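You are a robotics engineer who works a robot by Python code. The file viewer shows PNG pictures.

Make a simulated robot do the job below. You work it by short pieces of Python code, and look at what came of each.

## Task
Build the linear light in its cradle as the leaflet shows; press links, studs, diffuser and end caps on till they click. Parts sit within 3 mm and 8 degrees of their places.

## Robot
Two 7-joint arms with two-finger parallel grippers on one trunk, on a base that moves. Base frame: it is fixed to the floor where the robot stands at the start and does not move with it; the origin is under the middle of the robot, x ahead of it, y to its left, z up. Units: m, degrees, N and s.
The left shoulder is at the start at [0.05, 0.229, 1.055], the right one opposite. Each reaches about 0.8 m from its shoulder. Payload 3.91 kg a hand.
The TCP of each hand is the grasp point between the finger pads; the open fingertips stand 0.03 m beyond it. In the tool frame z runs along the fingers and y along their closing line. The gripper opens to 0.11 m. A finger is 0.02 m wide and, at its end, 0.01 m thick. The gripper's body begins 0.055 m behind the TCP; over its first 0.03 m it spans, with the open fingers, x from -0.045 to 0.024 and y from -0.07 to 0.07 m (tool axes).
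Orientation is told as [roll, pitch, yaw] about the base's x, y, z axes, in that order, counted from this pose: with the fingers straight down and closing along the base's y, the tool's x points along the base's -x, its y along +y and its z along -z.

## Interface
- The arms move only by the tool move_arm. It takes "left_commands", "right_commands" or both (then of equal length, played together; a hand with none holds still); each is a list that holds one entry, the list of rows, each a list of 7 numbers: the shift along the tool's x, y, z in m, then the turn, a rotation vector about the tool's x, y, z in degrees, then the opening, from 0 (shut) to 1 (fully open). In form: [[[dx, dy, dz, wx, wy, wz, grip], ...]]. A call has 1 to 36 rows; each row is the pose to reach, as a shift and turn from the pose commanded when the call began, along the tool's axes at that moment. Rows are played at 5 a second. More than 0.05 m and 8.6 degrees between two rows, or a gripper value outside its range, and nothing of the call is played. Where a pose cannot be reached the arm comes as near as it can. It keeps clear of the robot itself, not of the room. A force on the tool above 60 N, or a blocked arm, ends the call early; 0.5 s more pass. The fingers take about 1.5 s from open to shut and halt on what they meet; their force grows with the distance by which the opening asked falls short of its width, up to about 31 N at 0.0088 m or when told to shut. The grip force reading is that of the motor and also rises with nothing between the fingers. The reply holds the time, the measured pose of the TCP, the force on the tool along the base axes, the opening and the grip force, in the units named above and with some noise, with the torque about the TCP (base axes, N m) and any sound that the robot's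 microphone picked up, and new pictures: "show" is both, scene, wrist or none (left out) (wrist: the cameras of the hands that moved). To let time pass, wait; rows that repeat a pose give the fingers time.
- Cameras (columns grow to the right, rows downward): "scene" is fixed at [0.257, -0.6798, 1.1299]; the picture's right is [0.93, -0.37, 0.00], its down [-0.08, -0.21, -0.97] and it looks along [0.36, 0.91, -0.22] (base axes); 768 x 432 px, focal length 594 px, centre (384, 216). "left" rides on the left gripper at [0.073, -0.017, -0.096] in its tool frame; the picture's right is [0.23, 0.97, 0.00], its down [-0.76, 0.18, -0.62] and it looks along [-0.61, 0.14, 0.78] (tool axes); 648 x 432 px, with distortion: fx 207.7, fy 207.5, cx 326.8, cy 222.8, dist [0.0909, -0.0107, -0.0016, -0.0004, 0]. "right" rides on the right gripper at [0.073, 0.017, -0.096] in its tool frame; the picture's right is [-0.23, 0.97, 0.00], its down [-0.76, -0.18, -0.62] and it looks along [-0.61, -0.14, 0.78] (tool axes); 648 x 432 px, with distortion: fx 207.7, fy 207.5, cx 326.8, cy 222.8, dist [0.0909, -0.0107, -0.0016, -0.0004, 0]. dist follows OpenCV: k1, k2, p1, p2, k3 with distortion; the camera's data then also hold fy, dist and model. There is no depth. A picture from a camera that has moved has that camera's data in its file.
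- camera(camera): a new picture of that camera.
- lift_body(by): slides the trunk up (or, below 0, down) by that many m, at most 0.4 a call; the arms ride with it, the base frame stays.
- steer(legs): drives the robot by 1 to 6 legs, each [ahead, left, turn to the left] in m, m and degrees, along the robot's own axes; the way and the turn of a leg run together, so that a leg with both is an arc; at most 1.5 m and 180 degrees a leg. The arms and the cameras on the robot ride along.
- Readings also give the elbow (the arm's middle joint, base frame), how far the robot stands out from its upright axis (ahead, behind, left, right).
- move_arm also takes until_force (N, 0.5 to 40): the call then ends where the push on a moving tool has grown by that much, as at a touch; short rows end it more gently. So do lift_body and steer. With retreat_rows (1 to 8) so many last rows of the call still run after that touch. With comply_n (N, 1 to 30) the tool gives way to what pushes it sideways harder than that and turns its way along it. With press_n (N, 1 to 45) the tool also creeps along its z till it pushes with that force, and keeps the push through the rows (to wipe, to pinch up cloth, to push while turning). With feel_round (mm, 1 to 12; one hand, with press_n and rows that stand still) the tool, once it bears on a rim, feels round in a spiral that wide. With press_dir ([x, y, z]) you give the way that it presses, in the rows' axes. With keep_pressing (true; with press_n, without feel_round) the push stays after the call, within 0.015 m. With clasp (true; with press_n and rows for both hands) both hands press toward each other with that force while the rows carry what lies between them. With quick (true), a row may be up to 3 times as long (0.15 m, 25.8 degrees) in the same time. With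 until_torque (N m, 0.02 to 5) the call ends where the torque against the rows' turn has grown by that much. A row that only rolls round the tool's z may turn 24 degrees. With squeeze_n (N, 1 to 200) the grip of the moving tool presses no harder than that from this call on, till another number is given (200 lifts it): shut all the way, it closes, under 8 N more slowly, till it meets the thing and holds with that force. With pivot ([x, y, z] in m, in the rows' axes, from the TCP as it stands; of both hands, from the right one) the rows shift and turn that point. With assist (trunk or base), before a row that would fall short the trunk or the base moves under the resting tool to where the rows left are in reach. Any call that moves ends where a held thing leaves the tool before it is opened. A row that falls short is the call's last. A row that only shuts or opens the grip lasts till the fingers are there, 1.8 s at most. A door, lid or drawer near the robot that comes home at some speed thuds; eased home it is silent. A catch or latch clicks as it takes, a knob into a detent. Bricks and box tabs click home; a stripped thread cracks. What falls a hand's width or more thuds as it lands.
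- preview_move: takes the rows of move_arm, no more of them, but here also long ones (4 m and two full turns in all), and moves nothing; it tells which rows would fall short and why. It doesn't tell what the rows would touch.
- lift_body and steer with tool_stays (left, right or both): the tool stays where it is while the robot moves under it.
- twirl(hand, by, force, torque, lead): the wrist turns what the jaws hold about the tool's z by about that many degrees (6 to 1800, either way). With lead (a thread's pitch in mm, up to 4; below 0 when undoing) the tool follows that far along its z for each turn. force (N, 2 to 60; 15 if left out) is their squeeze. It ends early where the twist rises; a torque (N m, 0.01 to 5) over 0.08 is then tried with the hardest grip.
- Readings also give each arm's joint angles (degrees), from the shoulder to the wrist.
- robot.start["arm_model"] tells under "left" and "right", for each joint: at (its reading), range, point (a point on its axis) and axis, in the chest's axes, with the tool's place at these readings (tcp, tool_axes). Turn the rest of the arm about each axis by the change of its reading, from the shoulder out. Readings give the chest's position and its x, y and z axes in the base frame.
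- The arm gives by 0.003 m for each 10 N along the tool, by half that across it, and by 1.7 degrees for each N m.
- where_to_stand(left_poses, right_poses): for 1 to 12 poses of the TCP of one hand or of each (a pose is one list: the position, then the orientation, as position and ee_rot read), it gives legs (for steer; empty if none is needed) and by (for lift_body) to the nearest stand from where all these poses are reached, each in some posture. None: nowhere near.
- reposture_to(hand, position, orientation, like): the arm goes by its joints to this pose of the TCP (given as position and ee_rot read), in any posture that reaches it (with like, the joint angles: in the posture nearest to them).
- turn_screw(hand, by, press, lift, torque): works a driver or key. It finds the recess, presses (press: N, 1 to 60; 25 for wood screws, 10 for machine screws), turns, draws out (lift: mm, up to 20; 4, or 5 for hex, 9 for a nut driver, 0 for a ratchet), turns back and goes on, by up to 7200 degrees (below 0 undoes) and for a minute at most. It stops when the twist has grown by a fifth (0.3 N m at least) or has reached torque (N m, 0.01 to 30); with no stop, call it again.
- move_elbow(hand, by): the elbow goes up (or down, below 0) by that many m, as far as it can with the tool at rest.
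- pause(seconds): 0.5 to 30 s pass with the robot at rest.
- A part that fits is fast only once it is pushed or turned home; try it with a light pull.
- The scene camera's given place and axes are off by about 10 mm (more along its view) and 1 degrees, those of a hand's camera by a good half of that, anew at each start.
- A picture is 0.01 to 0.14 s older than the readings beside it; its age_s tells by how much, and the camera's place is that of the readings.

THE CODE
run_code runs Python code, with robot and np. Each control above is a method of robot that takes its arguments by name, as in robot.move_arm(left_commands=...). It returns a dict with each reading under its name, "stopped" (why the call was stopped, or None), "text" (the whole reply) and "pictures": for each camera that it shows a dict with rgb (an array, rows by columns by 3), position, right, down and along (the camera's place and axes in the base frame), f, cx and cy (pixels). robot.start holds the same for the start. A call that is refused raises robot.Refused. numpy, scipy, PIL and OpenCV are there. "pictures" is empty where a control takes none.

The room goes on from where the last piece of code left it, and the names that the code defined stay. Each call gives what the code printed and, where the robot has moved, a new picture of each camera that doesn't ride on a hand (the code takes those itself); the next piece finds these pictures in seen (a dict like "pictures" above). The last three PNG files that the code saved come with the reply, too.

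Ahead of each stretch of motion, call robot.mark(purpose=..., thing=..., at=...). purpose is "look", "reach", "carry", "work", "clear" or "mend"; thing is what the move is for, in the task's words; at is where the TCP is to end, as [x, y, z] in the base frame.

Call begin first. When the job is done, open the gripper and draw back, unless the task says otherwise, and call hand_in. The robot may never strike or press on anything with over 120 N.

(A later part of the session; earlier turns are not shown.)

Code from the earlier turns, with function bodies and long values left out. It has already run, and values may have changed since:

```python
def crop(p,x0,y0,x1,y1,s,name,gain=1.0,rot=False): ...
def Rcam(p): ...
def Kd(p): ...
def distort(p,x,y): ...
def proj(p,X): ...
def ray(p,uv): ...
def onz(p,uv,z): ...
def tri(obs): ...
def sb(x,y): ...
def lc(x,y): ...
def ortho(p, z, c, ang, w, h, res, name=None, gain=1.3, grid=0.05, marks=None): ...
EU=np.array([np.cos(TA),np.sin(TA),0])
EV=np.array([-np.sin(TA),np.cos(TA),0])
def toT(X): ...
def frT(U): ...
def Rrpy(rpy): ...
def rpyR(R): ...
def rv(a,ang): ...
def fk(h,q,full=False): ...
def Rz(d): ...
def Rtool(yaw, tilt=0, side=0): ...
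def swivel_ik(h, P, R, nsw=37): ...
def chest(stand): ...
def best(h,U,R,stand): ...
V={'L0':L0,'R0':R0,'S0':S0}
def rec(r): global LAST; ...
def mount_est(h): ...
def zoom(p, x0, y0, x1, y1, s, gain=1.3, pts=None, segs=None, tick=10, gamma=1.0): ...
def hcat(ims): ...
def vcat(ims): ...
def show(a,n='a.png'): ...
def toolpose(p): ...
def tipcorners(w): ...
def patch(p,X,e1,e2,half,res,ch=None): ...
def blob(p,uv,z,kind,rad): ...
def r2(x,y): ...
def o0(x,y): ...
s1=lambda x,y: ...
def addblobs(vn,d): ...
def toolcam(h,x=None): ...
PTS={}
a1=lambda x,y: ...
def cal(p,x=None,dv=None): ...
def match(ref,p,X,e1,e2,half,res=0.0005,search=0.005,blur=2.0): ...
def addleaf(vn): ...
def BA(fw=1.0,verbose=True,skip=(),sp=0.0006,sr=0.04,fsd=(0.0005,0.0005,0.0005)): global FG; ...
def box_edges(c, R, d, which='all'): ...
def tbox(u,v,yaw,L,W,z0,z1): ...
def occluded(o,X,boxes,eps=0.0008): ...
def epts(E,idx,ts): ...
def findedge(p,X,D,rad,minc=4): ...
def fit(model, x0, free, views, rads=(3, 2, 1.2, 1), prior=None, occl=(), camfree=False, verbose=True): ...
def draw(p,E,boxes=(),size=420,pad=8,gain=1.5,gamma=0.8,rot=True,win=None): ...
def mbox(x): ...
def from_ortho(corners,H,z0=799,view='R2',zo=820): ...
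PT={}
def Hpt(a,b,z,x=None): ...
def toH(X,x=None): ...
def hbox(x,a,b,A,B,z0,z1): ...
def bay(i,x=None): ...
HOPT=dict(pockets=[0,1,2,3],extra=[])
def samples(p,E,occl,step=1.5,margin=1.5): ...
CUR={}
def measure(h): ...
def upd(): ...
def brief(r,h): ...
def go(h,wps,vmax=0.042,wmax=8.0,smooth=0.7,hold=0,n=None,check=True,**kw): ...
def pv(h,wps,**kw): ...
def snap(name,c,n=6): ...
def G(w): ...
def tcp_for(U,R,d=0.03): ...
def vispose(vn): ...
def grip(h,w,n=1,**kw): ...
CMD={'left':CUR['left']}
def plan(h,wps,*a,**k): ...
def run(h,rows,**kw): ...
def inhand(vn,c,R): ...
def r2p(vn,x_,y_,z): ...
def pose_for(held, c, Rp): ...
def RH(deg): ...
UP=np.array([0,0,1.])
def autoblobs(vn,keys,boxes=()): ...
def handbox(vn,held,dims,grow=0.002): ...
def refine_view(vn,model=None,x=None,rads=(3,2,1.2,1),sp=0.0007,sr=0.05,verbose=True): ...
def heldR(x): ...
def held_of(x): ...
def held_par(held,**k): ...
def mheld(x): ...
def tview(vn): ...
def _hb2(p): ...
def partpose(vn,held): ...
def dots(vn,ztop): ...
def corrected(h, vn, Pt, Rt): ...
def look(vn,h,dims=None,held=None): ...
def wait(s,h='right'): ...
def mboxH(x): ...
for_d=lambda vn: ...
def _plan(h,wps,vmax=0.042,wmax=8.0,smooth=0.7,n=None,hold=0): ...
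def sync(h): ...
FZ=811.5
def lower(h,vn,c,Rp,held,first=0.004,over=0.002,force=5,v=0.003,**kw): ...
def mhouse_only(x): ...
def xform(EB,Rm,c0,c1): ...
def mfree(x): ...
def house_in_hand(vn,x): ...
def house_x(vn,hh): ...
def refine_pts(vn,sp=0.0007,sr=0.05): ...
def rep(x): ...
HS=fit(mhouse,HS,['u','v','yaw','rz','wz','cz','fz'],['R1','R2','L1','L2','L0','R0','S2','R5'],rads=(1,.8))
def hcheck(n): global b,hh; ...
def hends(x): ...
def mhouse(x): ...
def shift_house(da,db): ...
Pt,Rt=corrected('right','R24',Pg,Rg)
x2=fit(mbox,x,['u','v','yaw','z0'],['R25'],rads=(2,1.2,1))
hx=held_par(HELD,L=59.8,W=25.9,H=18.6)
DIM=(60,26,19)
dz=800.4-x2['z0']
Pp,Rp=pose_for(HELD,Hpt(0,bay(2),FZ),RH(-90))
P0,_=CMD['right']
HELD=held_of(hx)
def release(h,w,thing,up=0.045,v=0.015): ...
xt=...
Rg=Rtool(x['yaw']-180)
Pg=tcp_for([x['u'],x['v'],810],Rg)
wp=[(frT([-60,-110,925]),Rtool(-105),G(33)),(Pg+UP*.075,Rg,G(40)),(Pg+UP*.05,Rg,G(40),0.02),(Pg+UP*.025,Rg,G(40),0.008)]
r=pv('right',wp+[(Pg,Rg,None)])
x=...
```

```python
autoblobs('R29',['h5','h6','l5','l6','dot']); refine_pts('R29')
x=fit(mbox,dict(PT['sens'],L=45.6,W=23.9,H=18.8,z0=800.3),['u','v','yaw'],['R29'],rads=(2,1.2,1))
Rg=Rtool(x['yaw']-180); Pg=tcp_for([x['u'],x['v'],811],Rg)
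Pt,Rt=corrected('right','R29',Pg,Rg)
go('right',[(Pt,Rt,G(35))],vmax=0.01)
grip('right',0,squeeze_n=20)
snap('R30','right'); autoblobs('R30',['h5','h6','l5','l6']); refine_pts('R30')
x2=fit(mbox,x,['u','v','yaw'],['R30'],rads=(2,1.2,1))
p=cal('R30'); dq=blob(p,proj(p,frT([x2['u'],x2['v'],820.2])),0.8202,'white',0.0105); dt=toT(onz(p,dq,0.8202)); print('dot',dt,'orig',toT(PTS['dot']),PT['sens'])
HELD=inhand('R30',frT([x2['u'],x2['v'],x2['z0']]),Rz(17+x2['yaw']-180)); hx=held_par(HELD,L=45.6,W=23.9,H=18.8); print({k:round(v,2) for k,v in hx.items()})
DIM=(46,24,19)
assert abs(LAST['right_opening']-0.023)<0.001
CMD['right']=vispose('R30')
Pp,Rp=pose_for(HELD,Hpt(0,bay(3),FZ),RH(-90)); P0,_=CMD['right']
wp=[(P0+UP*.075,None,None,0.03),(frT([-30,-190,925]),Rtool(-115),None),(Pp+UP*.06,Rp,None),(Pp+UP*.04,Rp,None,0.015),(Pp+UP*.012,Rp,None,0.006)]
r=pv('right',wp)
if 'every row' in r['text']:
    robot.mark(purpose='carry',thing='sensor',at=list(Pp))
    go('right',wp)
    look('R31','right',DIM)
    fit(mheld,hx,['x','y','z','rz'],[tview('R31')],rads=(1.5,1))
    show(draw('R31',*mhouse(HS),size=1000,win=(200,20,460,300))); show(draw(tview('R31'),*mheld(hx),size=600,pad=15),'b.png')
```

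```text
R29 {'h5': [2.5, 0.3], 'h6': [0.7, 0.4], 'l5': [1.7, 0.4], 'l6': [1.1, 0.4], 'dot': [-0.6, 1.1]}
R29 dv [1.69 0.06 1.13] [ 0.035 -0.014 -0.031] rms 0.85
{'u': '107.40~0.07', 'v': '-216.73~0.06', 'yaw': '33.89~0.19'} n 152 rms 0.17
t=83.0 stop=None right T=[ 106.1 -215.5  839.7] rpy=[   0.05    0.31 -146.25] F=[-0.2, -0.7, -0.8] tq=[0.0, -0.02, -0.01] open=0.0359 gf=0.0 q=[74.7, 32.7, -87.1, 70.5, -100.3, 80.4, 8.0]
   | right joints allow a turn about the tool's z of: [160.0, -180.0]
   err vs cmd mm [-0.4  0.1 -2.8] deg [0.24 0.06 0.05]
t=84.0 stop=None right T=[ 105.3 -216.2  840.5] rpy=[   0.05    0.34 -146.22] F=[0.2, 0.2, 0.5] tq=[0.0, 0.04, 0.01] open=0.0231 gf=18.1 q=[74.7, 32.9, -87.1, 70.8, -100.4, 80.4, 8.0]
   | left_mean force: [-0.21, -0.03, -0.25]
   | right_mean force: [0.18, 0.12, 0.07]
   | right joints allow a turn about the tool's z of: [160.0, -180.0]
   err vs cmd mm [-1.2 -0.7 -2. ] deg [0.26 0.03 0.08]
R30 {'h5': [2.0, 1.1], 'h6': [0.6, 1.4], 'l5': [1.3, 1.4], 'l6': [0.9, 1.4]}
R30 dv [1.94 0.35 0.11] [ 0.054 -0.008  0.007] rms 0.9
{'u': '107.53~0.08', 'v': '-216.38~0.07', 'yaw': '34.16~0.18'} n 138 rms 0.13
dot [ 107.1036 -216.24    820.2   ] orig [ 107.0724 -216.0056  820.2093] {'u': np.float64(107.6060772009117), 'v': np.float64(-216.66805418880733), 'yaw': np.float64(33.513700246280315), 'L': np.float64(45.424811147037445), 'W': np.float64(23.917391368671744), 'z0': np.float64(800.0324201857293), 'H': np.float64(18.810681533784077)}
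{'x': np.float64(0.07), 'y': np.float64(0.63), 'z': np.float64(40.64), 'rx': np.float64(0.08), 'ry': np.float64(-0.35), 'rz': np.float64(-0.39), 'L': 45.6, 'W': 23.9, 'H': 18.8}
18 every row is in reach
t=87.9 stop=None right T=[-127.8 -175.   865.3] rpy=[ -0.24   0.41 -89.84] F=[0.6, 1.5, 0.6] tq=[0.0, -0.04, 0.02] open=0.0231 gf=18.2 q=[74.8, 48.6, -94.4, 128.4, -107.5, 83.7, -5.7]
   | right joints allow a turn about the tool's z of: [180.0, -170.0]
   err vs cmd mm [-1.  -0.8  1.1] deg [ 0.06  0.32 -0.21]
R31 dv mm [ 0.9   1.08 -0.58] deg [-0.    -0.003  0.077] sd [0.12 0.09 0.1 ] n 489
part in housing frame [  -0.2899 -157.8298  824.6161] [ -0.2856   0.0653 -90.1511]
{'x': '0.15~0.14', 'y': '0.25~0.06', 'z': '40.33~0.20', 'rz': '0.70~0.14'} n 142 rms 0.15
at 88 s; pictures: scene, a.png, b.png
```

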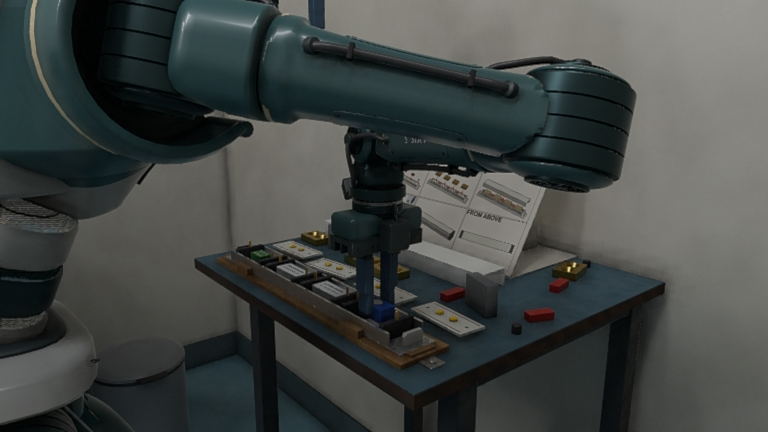

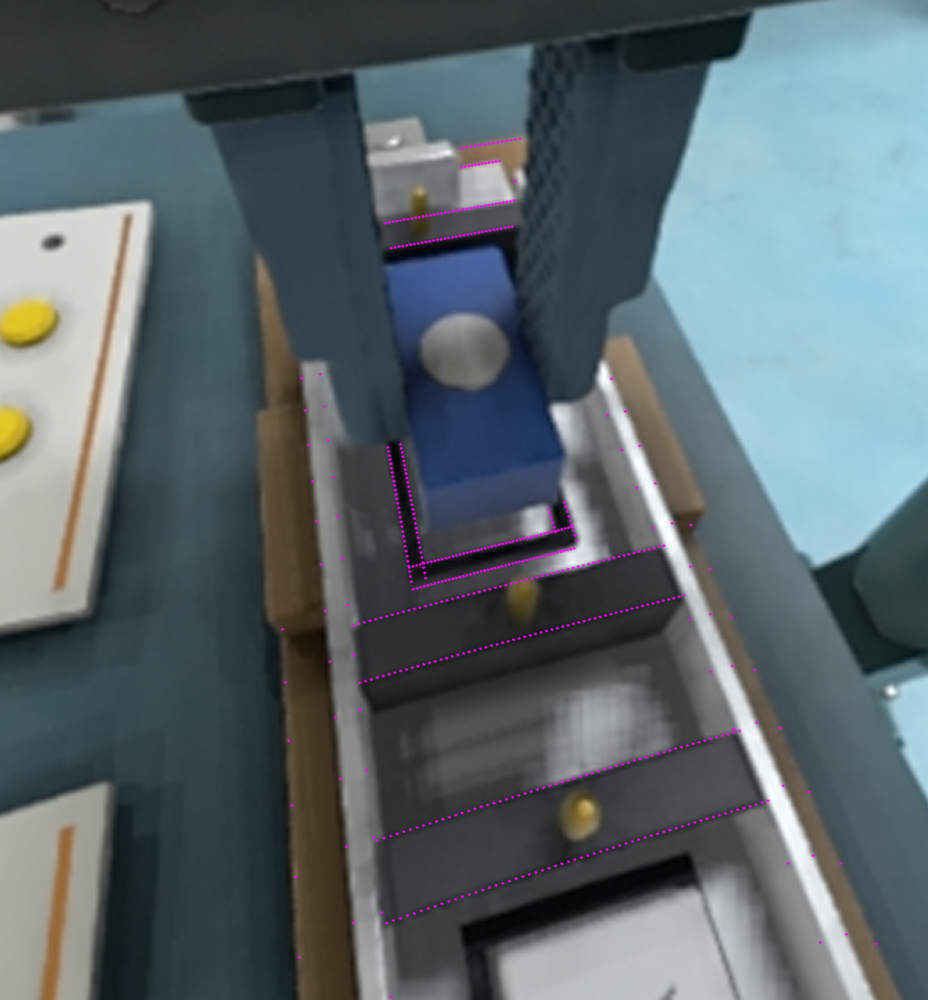

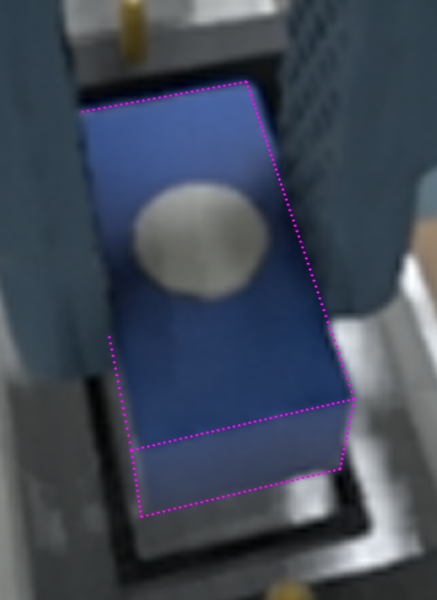

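```python
hx.update(x=0.15,y=0.2,z=40.7,rz=0.2); HELD=held_of(hx); print(partpose('R31',HELD)); HS['p3L']=48.2
lower('right','R31',Hpt(-0.15,bay(3)-0.1,FZ),RH(-90),HELD)
look('R32','right',DIM); pz=partpose('R32',HELD)[0][2]
show(draw('R32',*mhouse(HS),size=800,win=(230,80,430,280)))
if pz<813.3:
    release('right',27.5,'sensor')
    HOPT['pockets']=[]; HOPT['extra'].append(lambda:hbox(HS,0,bay(3),25,47,811,832))
    look('R33','right'); snap('S33','scene')
    xt=fit(mboxH,dict(a=0,b=-157.5,yaw=90,L=45.6,W=23.8,H=18.8,z0=811.8,which='top'),['a','b','yaw','z0'],['R33','S33'],rads=(2,1.2,1),occl=mhouse(HS)[1][:-4])
    crop(V['R33'],0,0,648,432,2,'b.png',1.3,rot=True); show(zoom(V['S33'],220,220,500,375,5,2.2,gamma=.8),'c.png')
```

```text
(array([  -0.7177, -157.7485,  824.5554]), array([ -0.2899,   0.0632, -90.7395]))
t=89.7 stop=None right T=[-126.6 -174.3  852.8] rpy=[  0.04   0.33 -89.  ] F=[0.3, -0.4, 1.9] tq=[-0.03, 0.01, -0.01] open=0.0231 gf=18.0 q=[73.4, 48.3, -95.4, 127.5, -109.7, 82.6, -6.6]
   | right joints allow a turn about the tool's z of: [190.0, -170.0]
   err vs cmd mm [-0.2 -0.2  3.7] deg [ 0.04  0.33 -0.11]
R32 dv mm [ 0.65 -0.11  0.2 ] deg [-0.011 -0.018 -0.011] sd [0.11 0.08 0.09] n 475
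part in housing frame [   0.1194 -157.6175  812.6553] [ -0.0114  -0.0152 -89.9181]
t=90.5 stop=None right T=[-127.1 -174.   851.2] rpy=[  0.04   0.41 -89.12] F=[-0.4, 0.2, 0.4] tq=[0.01, -0.02, -0.01] open=0.0273 gf=0.1 q=[73.3, 48.3, -95.4, 127.4, -109.8, 82.5, -6.6]
   | left_mean force: [0.03, 0.29, 0.11]
   | right_mean force: [0.01, -0.1, 0.79]
   | right joints allow a turn about the tool's z of: [190.0, -170.0]
   err vs cmd mm [-0.6  0.   2.1] deg [ 0.11  0.34 -0.22]
t=92.0 stop=None right T=[-126.6 -174.4  895.8] rpy=[  0.06   0.31 -89.01] F=[-0.2, 0.0, 0.0] tq=[0.02, 0.06, -0.03] open=0.0273 gf=0.0 q=[77.8, 49.1, -91.2, 130.2, -102.9, 86.9, -6.1]
   | right joints allow a turn about the tool's z of: [180.0, -160.0]
   err vs cmd mm [-0.2 -0.4  1.7] deg [ 0.02  0.31 -0.12]
R33 dv mm [0.4  0.31 0.81] deg [-0.048 -0.041 -0.003] sd [0.15 0.12 0.13] n 376
{'a': '-1.10~0.05', 'b': '-158.56~0.08', 'yaw': '90.23~0.22', 'z0': '812.22~0.08'} n 158 rms 0.2
at 92 s; pictures: scene, a.png, b.png, c.png
```

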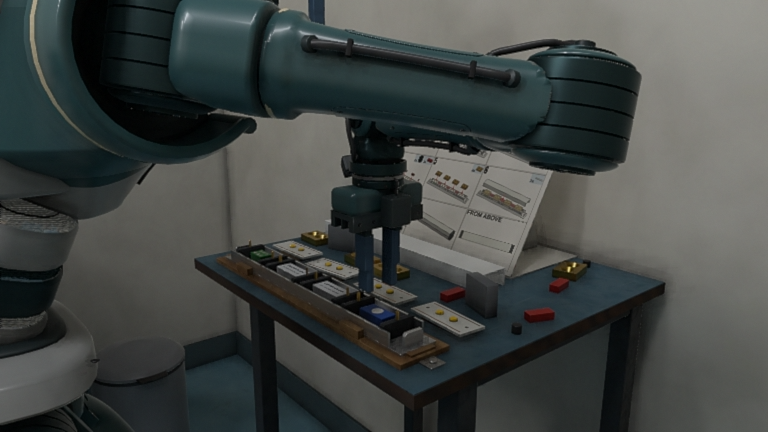

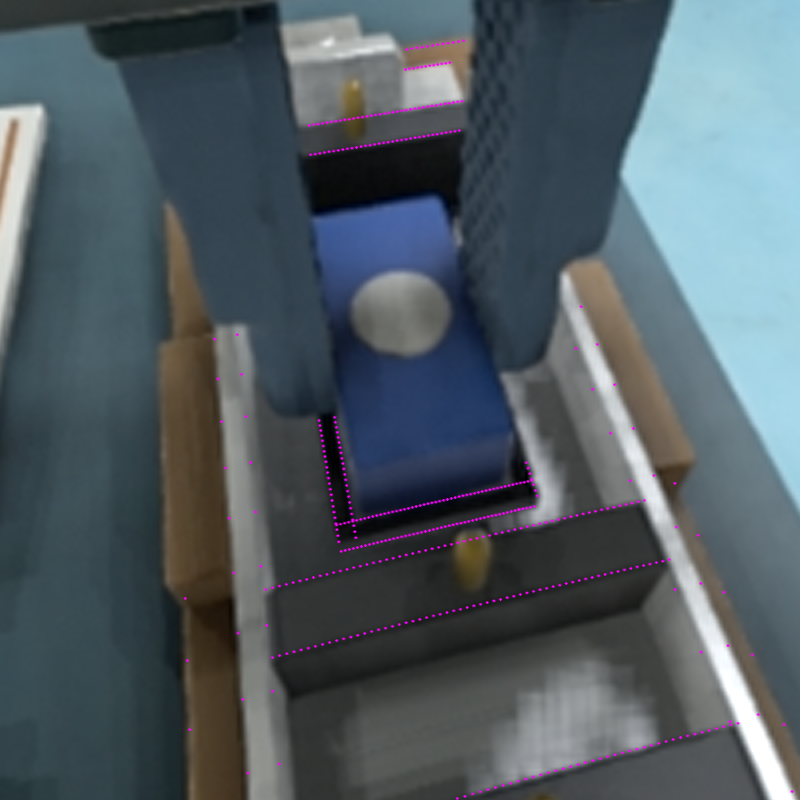

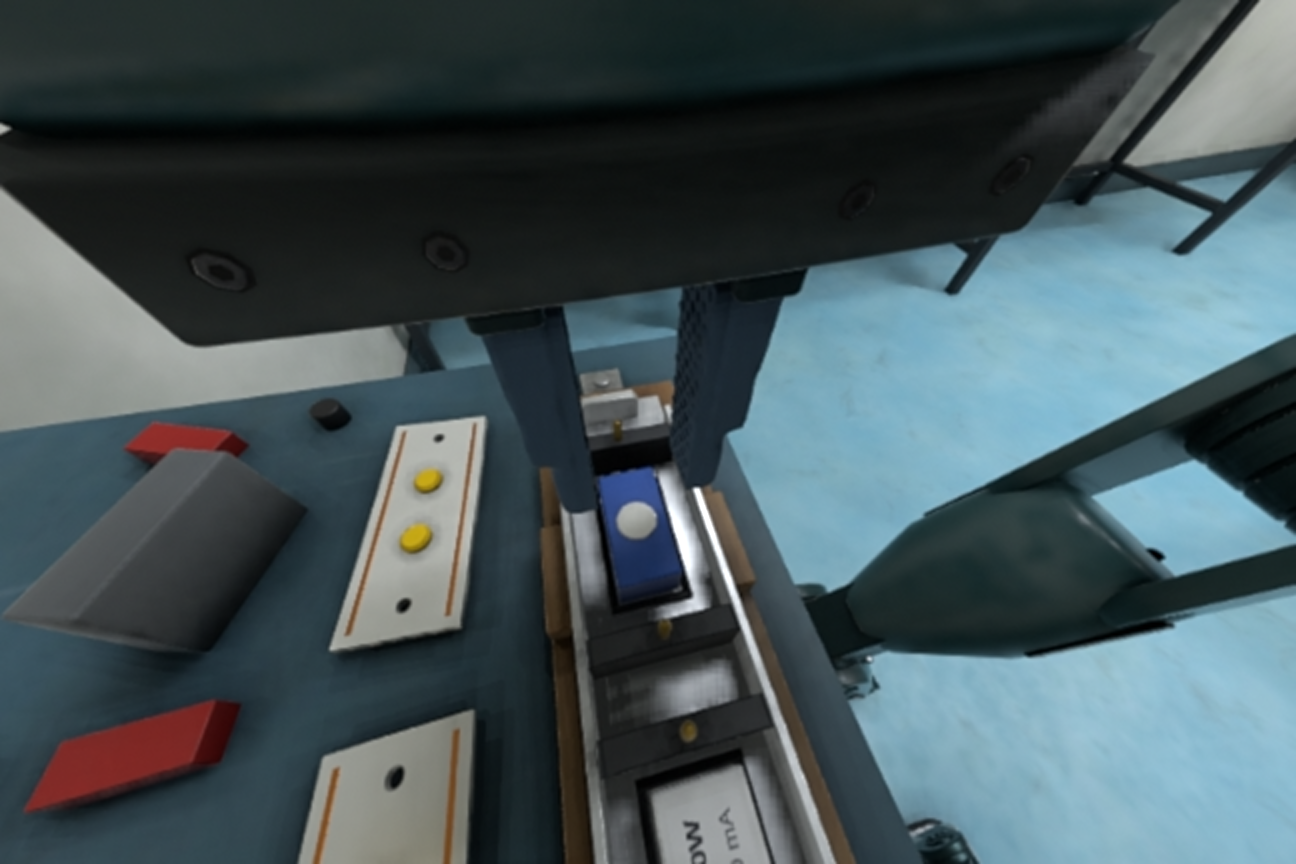

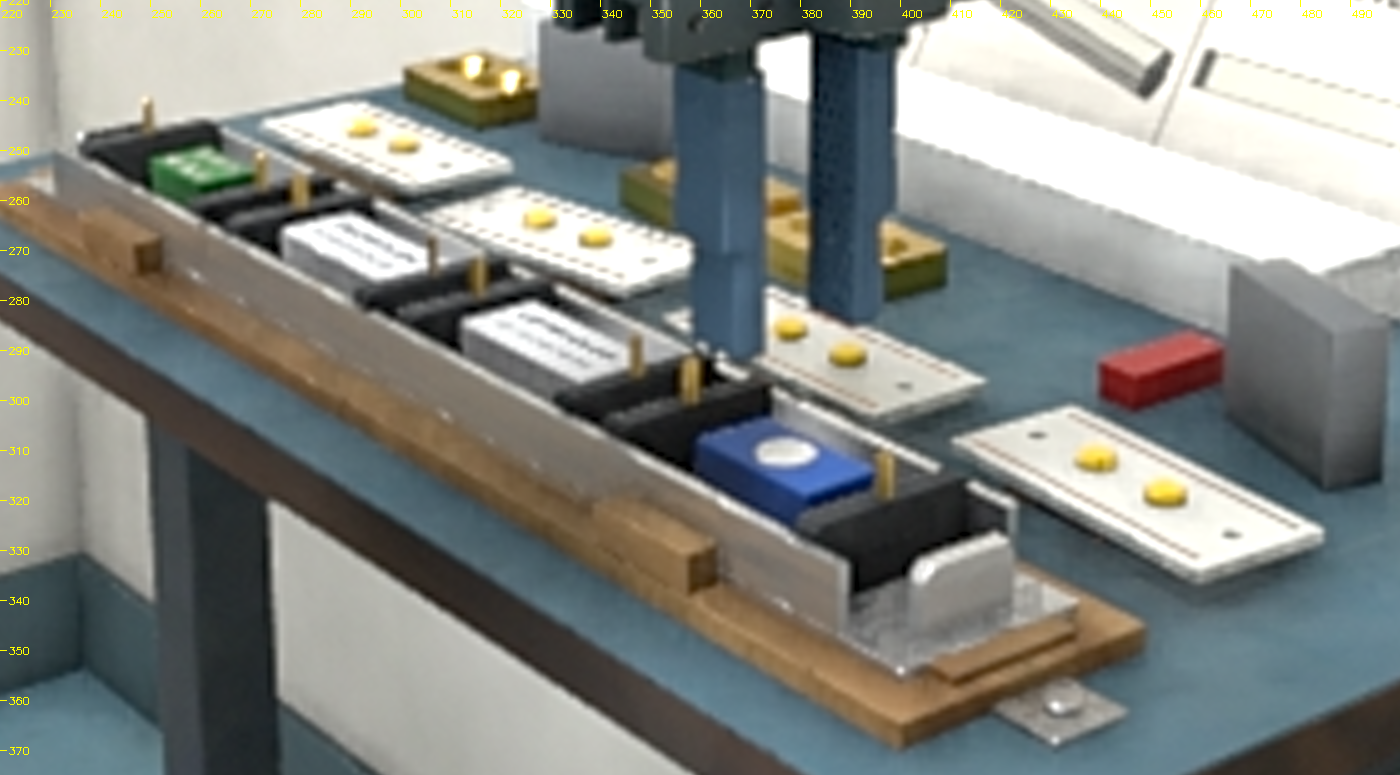

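```python
p=cal('R33'); q1=blob(p,proj(p,Hpt(0,-157.5,831.5)),0.8315,'white',0.0105); p=cal('S33'); q2=blob(p,proj(p,Hpt(0,-157.5,831.5)),0.8315,'white',0.0105)
print('sensor dot',toH(tri([(cal('R33'),q1),(cal('S33'),q2)])[0]))
for i in range(4):
    A,B=toT(PTS['h%d'%(2*i+1)]),toT(PTS['h%d'%(2*i+2)]); d=B-A
    PT['b%d'%i]=dict(u=(A[0]+B[0])/2,v=(A[1]+B[1])/2,yaw=np.degrees(np.arctan2(d[1],d[0])),L=103,W=45,z0=808,H=3)
for k,vs in (('b1',['R5','R17','R23','R1']),('b3',['R33','R16','S33']),('b2',['R29','R1','R17','S33'])):
    print(k,{a:round(b,2) for a,b in PT[k].items()}); x=fit(mbox,PT[k],['u','v','yaw','L','W','z0','H'],vs,rads=(3,2,1.2,.8))
    if k=='b3': xb=x
def circ(c,e1,e2,r,n=16):
    t=np.linspace(0,2*np.pi,n+1); Q=c+r*(np.cos(t)[:,None]*e1+np.sin(t)[:,None]*e2); return Q
def zoomat(vn,X,half=12,s=16,gain=1.5,segs=(),gamma=.9):
    p=cal(vn) if isinstance(vn,str) else vn; q=proj(p,X); a=zoom(p,q[0]-half,q[1]-half,q[0]+half,q[1]+half,s,gain,segs=[proj(p,g) for g in segs],tick=0,gamma=gamma)
    return a if p['cam']=='scene' else a[::-1,::-1]
def pinsegs(b,top=846,r=2):
    return [circ(Hpt(0,b,z),EU,EV,r/1000) for z in (833.4,top)]
row1=[zoomat('R33',PTS['h6'],segs=[circ(PTS['h6'],EU,EV,.0025)],gain=1.2),zoomat('R17',PTS['h3'],segs=[circ(PTS['h3'],EU,EV,.0025)],gain=1.2),zoomat('R16',PTS['h8'],segs=[circ(PTS['h8'],EU,EV,.0025)],gain=1.2),zoomat('R5',PTS['h2'],segs=[circ(PTS['h2'],EU,EV,.0025)],gain=1.2)]
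row2=[zoomat('R32',Hpt(0,-197.5,839),segs=pinsegs(-197.5),gain=2),zoomat('R27',Hpt(0,-92.5,839),segs=pinsegs(-92.5),gain=2),zoomat('R27',Hpt(0,-12.5,839),segs=pinsegs(-12.5),gain=2),zoomat('S33',Hpt(0,-197.5,839),segs=pinsegs(-197.5),gain=2)]
row3=[zoomat('R32',Hpt(0,-197.5,839),gain=2),zoomat('R27',Hpt(0,-92.5,839),gain=2),zoomat('R27',Hpt(0,12.5,839),gain=2),zoomat('R29',Hpt(0,12.5,839),gain=2)]
show(vcat([hcat(row1),hcat(row2),hcat(row3)]))
show(hcat([draw('R33',*mbox(xb),size=600),draw('S33',*mbox(xb),size=800,gain=2)]),'b.png')
```

```text
sensor dot [   0.0793 -158.8121  831.3216]
b1 {'u': np.float64(-41.12), 'v': np.float64(55.45), 'yaw': np.float64(-81.22), 'L': 103, 'W': 45, 'z0': 808, 'H': 3}
{'u': '-41.23~0.02', 'v': '55.63~0.03', 'yaw': '-81.40~0.02', 'L': '102.14~0.05', 'W': '44.07~0.03', 'z0': '811.53~0.05', 'H': '-0.08~0.06'} n 958 rms 0.15
b3 {'u': np.float64(-35.82), 'v': np.float64(-209.32), 'yaw': np.float64(-93.57), 'L': 103, 'W': 45, 'z0': 808, 'H': 3}
{'u': '-35.93~0.03', 'v': '-209.49~0.04', 'yaw': '-93.71~0.03', 'L': '101.75~0.06', 'W': '44.54~0.04', 'z0': '810.88~0.07', 'H': '0.17~0.08'} n 652 rms 0.18
b2 {'u': np.float64(-39.72), 'v': np.float64(-79.06), 'yaw': np.float64(-89.12), 'L': 103, 'W': 45, 'z0': 808, 'H': 3}
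{'u': '-39.75~0.03', 'v': '-79.10~0.03', 'yaw': '-89.17~0.04', 'L': '102.34~0.06', 'W': '44.24~0.05', 'z0': '807.40~0.05', 'H': '3.69~0.06'} n 733 rms 0.16
at 92 s; pictures: a.png, b.png
```

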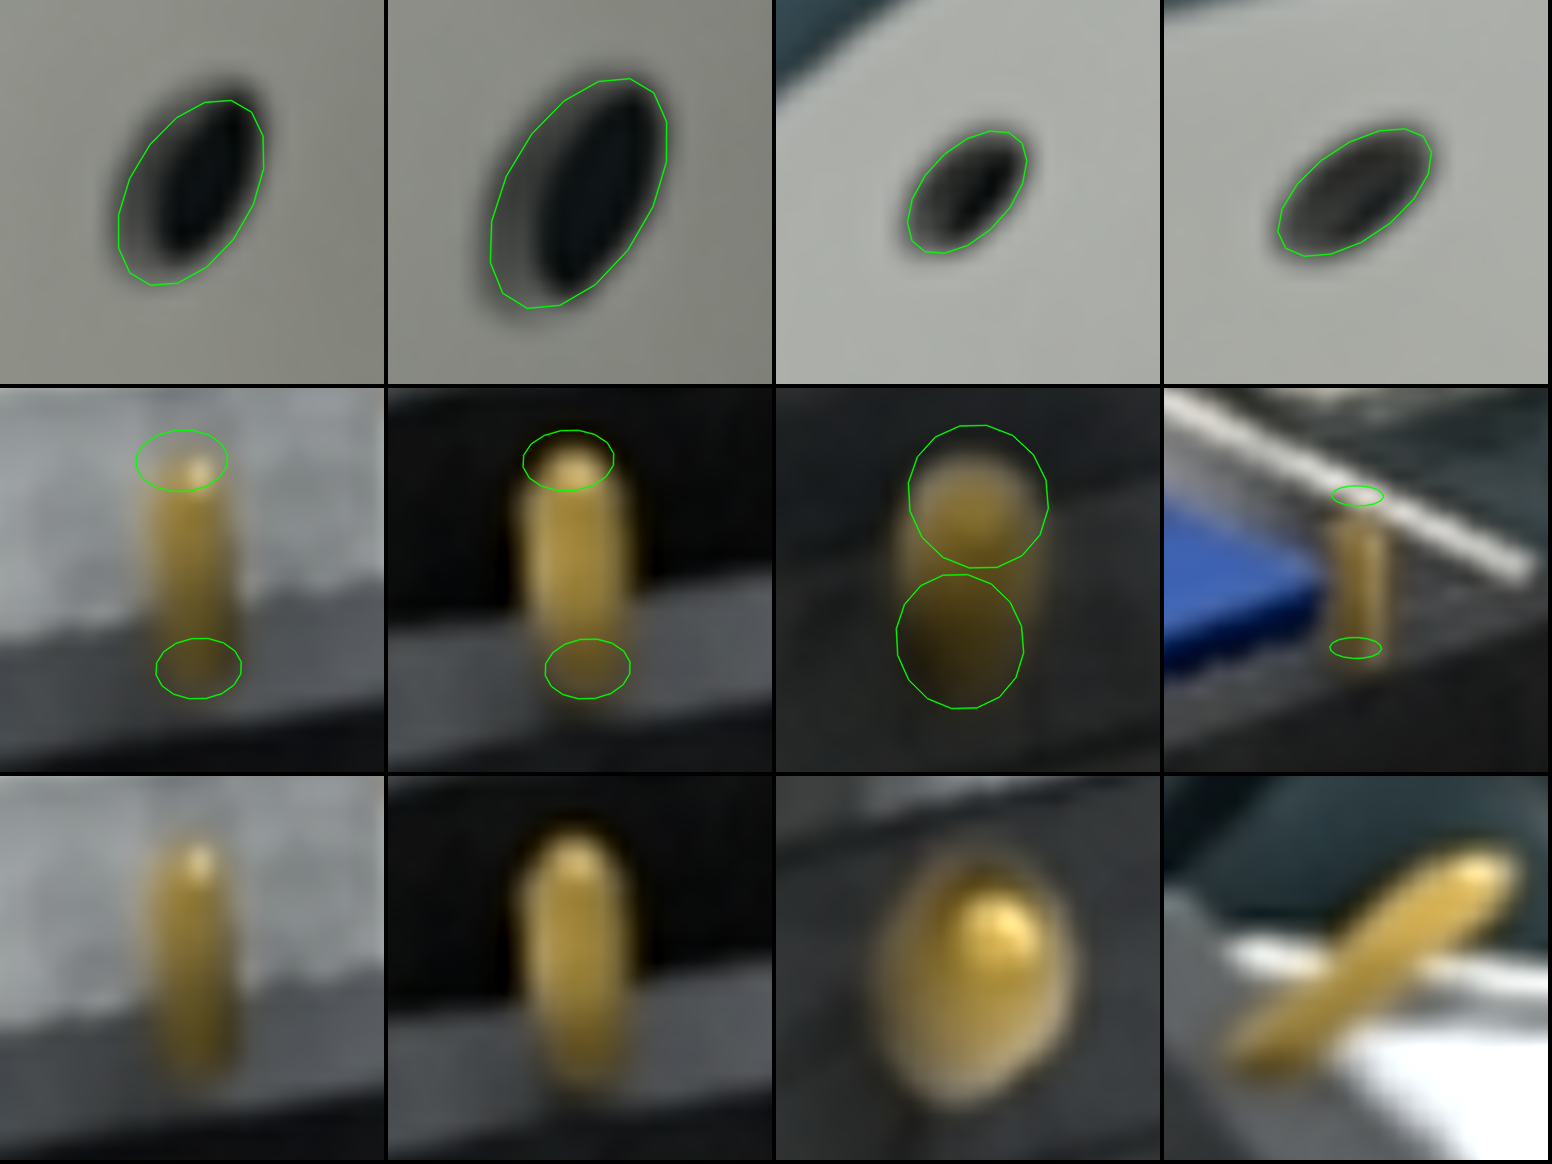

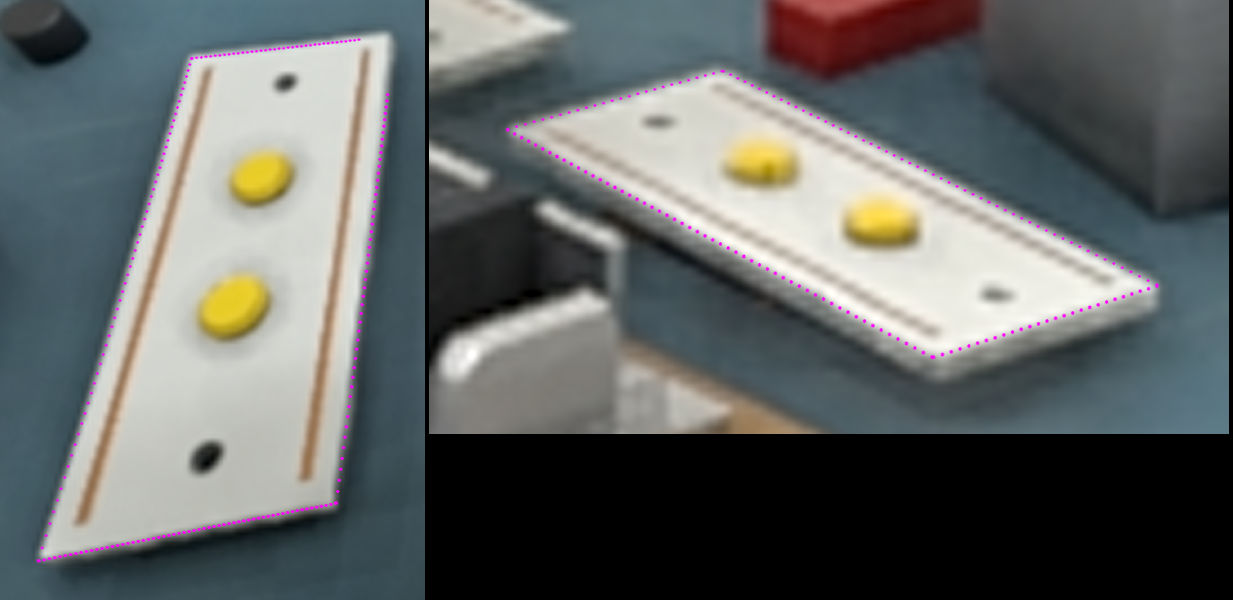

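```python
PT['cap2']=from_ortho([(1038,682),(1152,722),(1169,682),(1055,645)],50,z0=800)
PT['cap1']=from_ortho([(258,660),(371,616),(388,652),(275,697)],50,z0=800)
PT['linkA']=from_ortho([(931,748),(931,671),(962,671),(962,748)],11,z0=800)
PT['linkB']=from_ortho([(1170,665),(1199,592),(1227,603),(1198,677)],11,z0=800)
PT['linkC']=from_ortho([(1085,441),(1073,360),(1103,355),(1115,436)],11,z0=800)
PT['reflA']=from_ortho([(139,668),(257,668),(257,750),(139,750)],13,z0=800)
PT['reflB']=from_ortho([(472,686),(589,693),(584,775),(467,768)],13,z0=800)
PT['reflC']=from_ortho([(619,686),(737,688),(736,771),(617,769)],13,z0=800)
PT['diff']=from_ortho([(104,489),(984,476),(985,595),(105,608)],35,z0=800)
PT['reflD']=dict(u=267,v=-191.5,yaw=16,L=58,W=39,z0=800,H=13.5)
VS={'cap2':['R2','S2','L0','L16','R33'],'cap1':['R1','R2','L1','L2','S2','L16'],'linkA':['R1','R2','S2','R33','R29'],'linkB':['R2','S2','L16'],'linkC':['R1','R2','S2','L16'],'reflA':['R1','R2','L1','L2','L16'],'reflB':['R1','R2','L1','S2','R23'],'reflC':['R1','R2','S2','R23'],'reflD':['R3','S3','R1'],'diff':['R1','R2','S2','L16','L1']}
ims=[]
for k,vs in VS.items():
    print(k,end=' '); PT[k]=fit(mbox,PT[k],['u','v','yaw','L','W','z0','H'],vs,rads=(4,3,2,1.2,1),prior=dict(z0=.5))
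    if k!='diff': ims.append(hcat([draw(v,*mbox(PT[k]),size=230,pad=5,gain=2) for v in vs]))
show(vcat(ims[:5]));show(vcat(ims[5:]),'b.png'); show(vcat([draw(v,*mbox(PT['diff']),size=1200) for v in ('R2','S2')]),'c.png')
```

```text
cap2 {'u': '37.00~0.06', 'v': '-204.03~0.05', 'yaw': '-107.33~0.09', 'L': '57.37~0.07', 'W': '19.71~0.07', 'z0': '801.13~0.11', 'H': '47.64~0.09'} n 905 rms 0.15
cap1 {'u': '47.88~0.10', 'v': '157.01~0.06', 'yaw': '-70.37~0.22', 'L': '57.32~0.14', 'W': '19.92~0.14', 'z0': '800.13~0.20', 'H': '47.96~0.22'} n 654 rms 0.14
linkA {'u': '39.08~0.03', 'v': '-146.35~0.02', 'yaw': '0.31~0.08', 'L': '39.09~0.05', 'W': '15.86~0.04', 'z0': '800.34~0.09', 'H': '11.21~0.09'} n 610 rms 0.17
linkB {'u': '78.31~0.09', 'v': '-274.70~0.07', 'yaw': '-21.31~0.22', 'L': '39.45~0.19', 'W': '16.08~0.09', 'z0': '800.11~0.11', 'H': '11.38~0.14'} n 224 rms 0.17
linkC {'u': '198.11~0.14', 'v': '-221.06~0.07', 'yaw': '11.81~0.28', 'L': '38.85~0.22', 'W': '15.90~0.12', 'z0': '800.73~0.13', 'H': '11.07~0.13'} n 231 rms 0.15
reflA {'u': '37.86~0.10', 'v': '234.94~0.07', 'yaw': '-90.97~0.15', 'L': '58.66~0.13', 'W': '40.99~0.12', 'z0': '800.94~0.19', 'H': '13.15~0.17'} n 436 rms 0.12
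reflB {'u': '26.87~0.07', 'v': '67.35~0.05', 'yaw': '-94.36~0.07', 'L': '58.06~0.07', 'W': '40.39~0.05', 'z0': '799.91~0.10', 'H': '13.60~0.07'} n 713 rms 0.15
reflC {'u': '28.52~0.06', 'v': '-8.18~0.04', 'yaw': '-91.99~0.07', 'L': '58.50~0.06', 'W': '40.52~0.05', 'z0': '799.80~0.12', 'H': '13.42~0.10'} n 581 rms 0.11
reflD {'u': '269.43~0.04', 'v': '-191.17~0.04', 'yaw': '16.04~0.04', 'L': '57.98~0.06', 'W': '40.09~0.04', 'z0': '800.18~0.09', 'H': '13.77~0.07'} n 554 rms 0.12
diff {'u': '113.30~0.07', 'v': '57.54~0.08', 'yaw': '-89.22~0.01', 'L': '428.98~0.18', 'W': '58.31~0.08', 'z0': '800.39~0.11', 'H': '29.01~0.09'} n 976 rms 0.13
at 92 s; pictures: a.png, b.png, c.png
```

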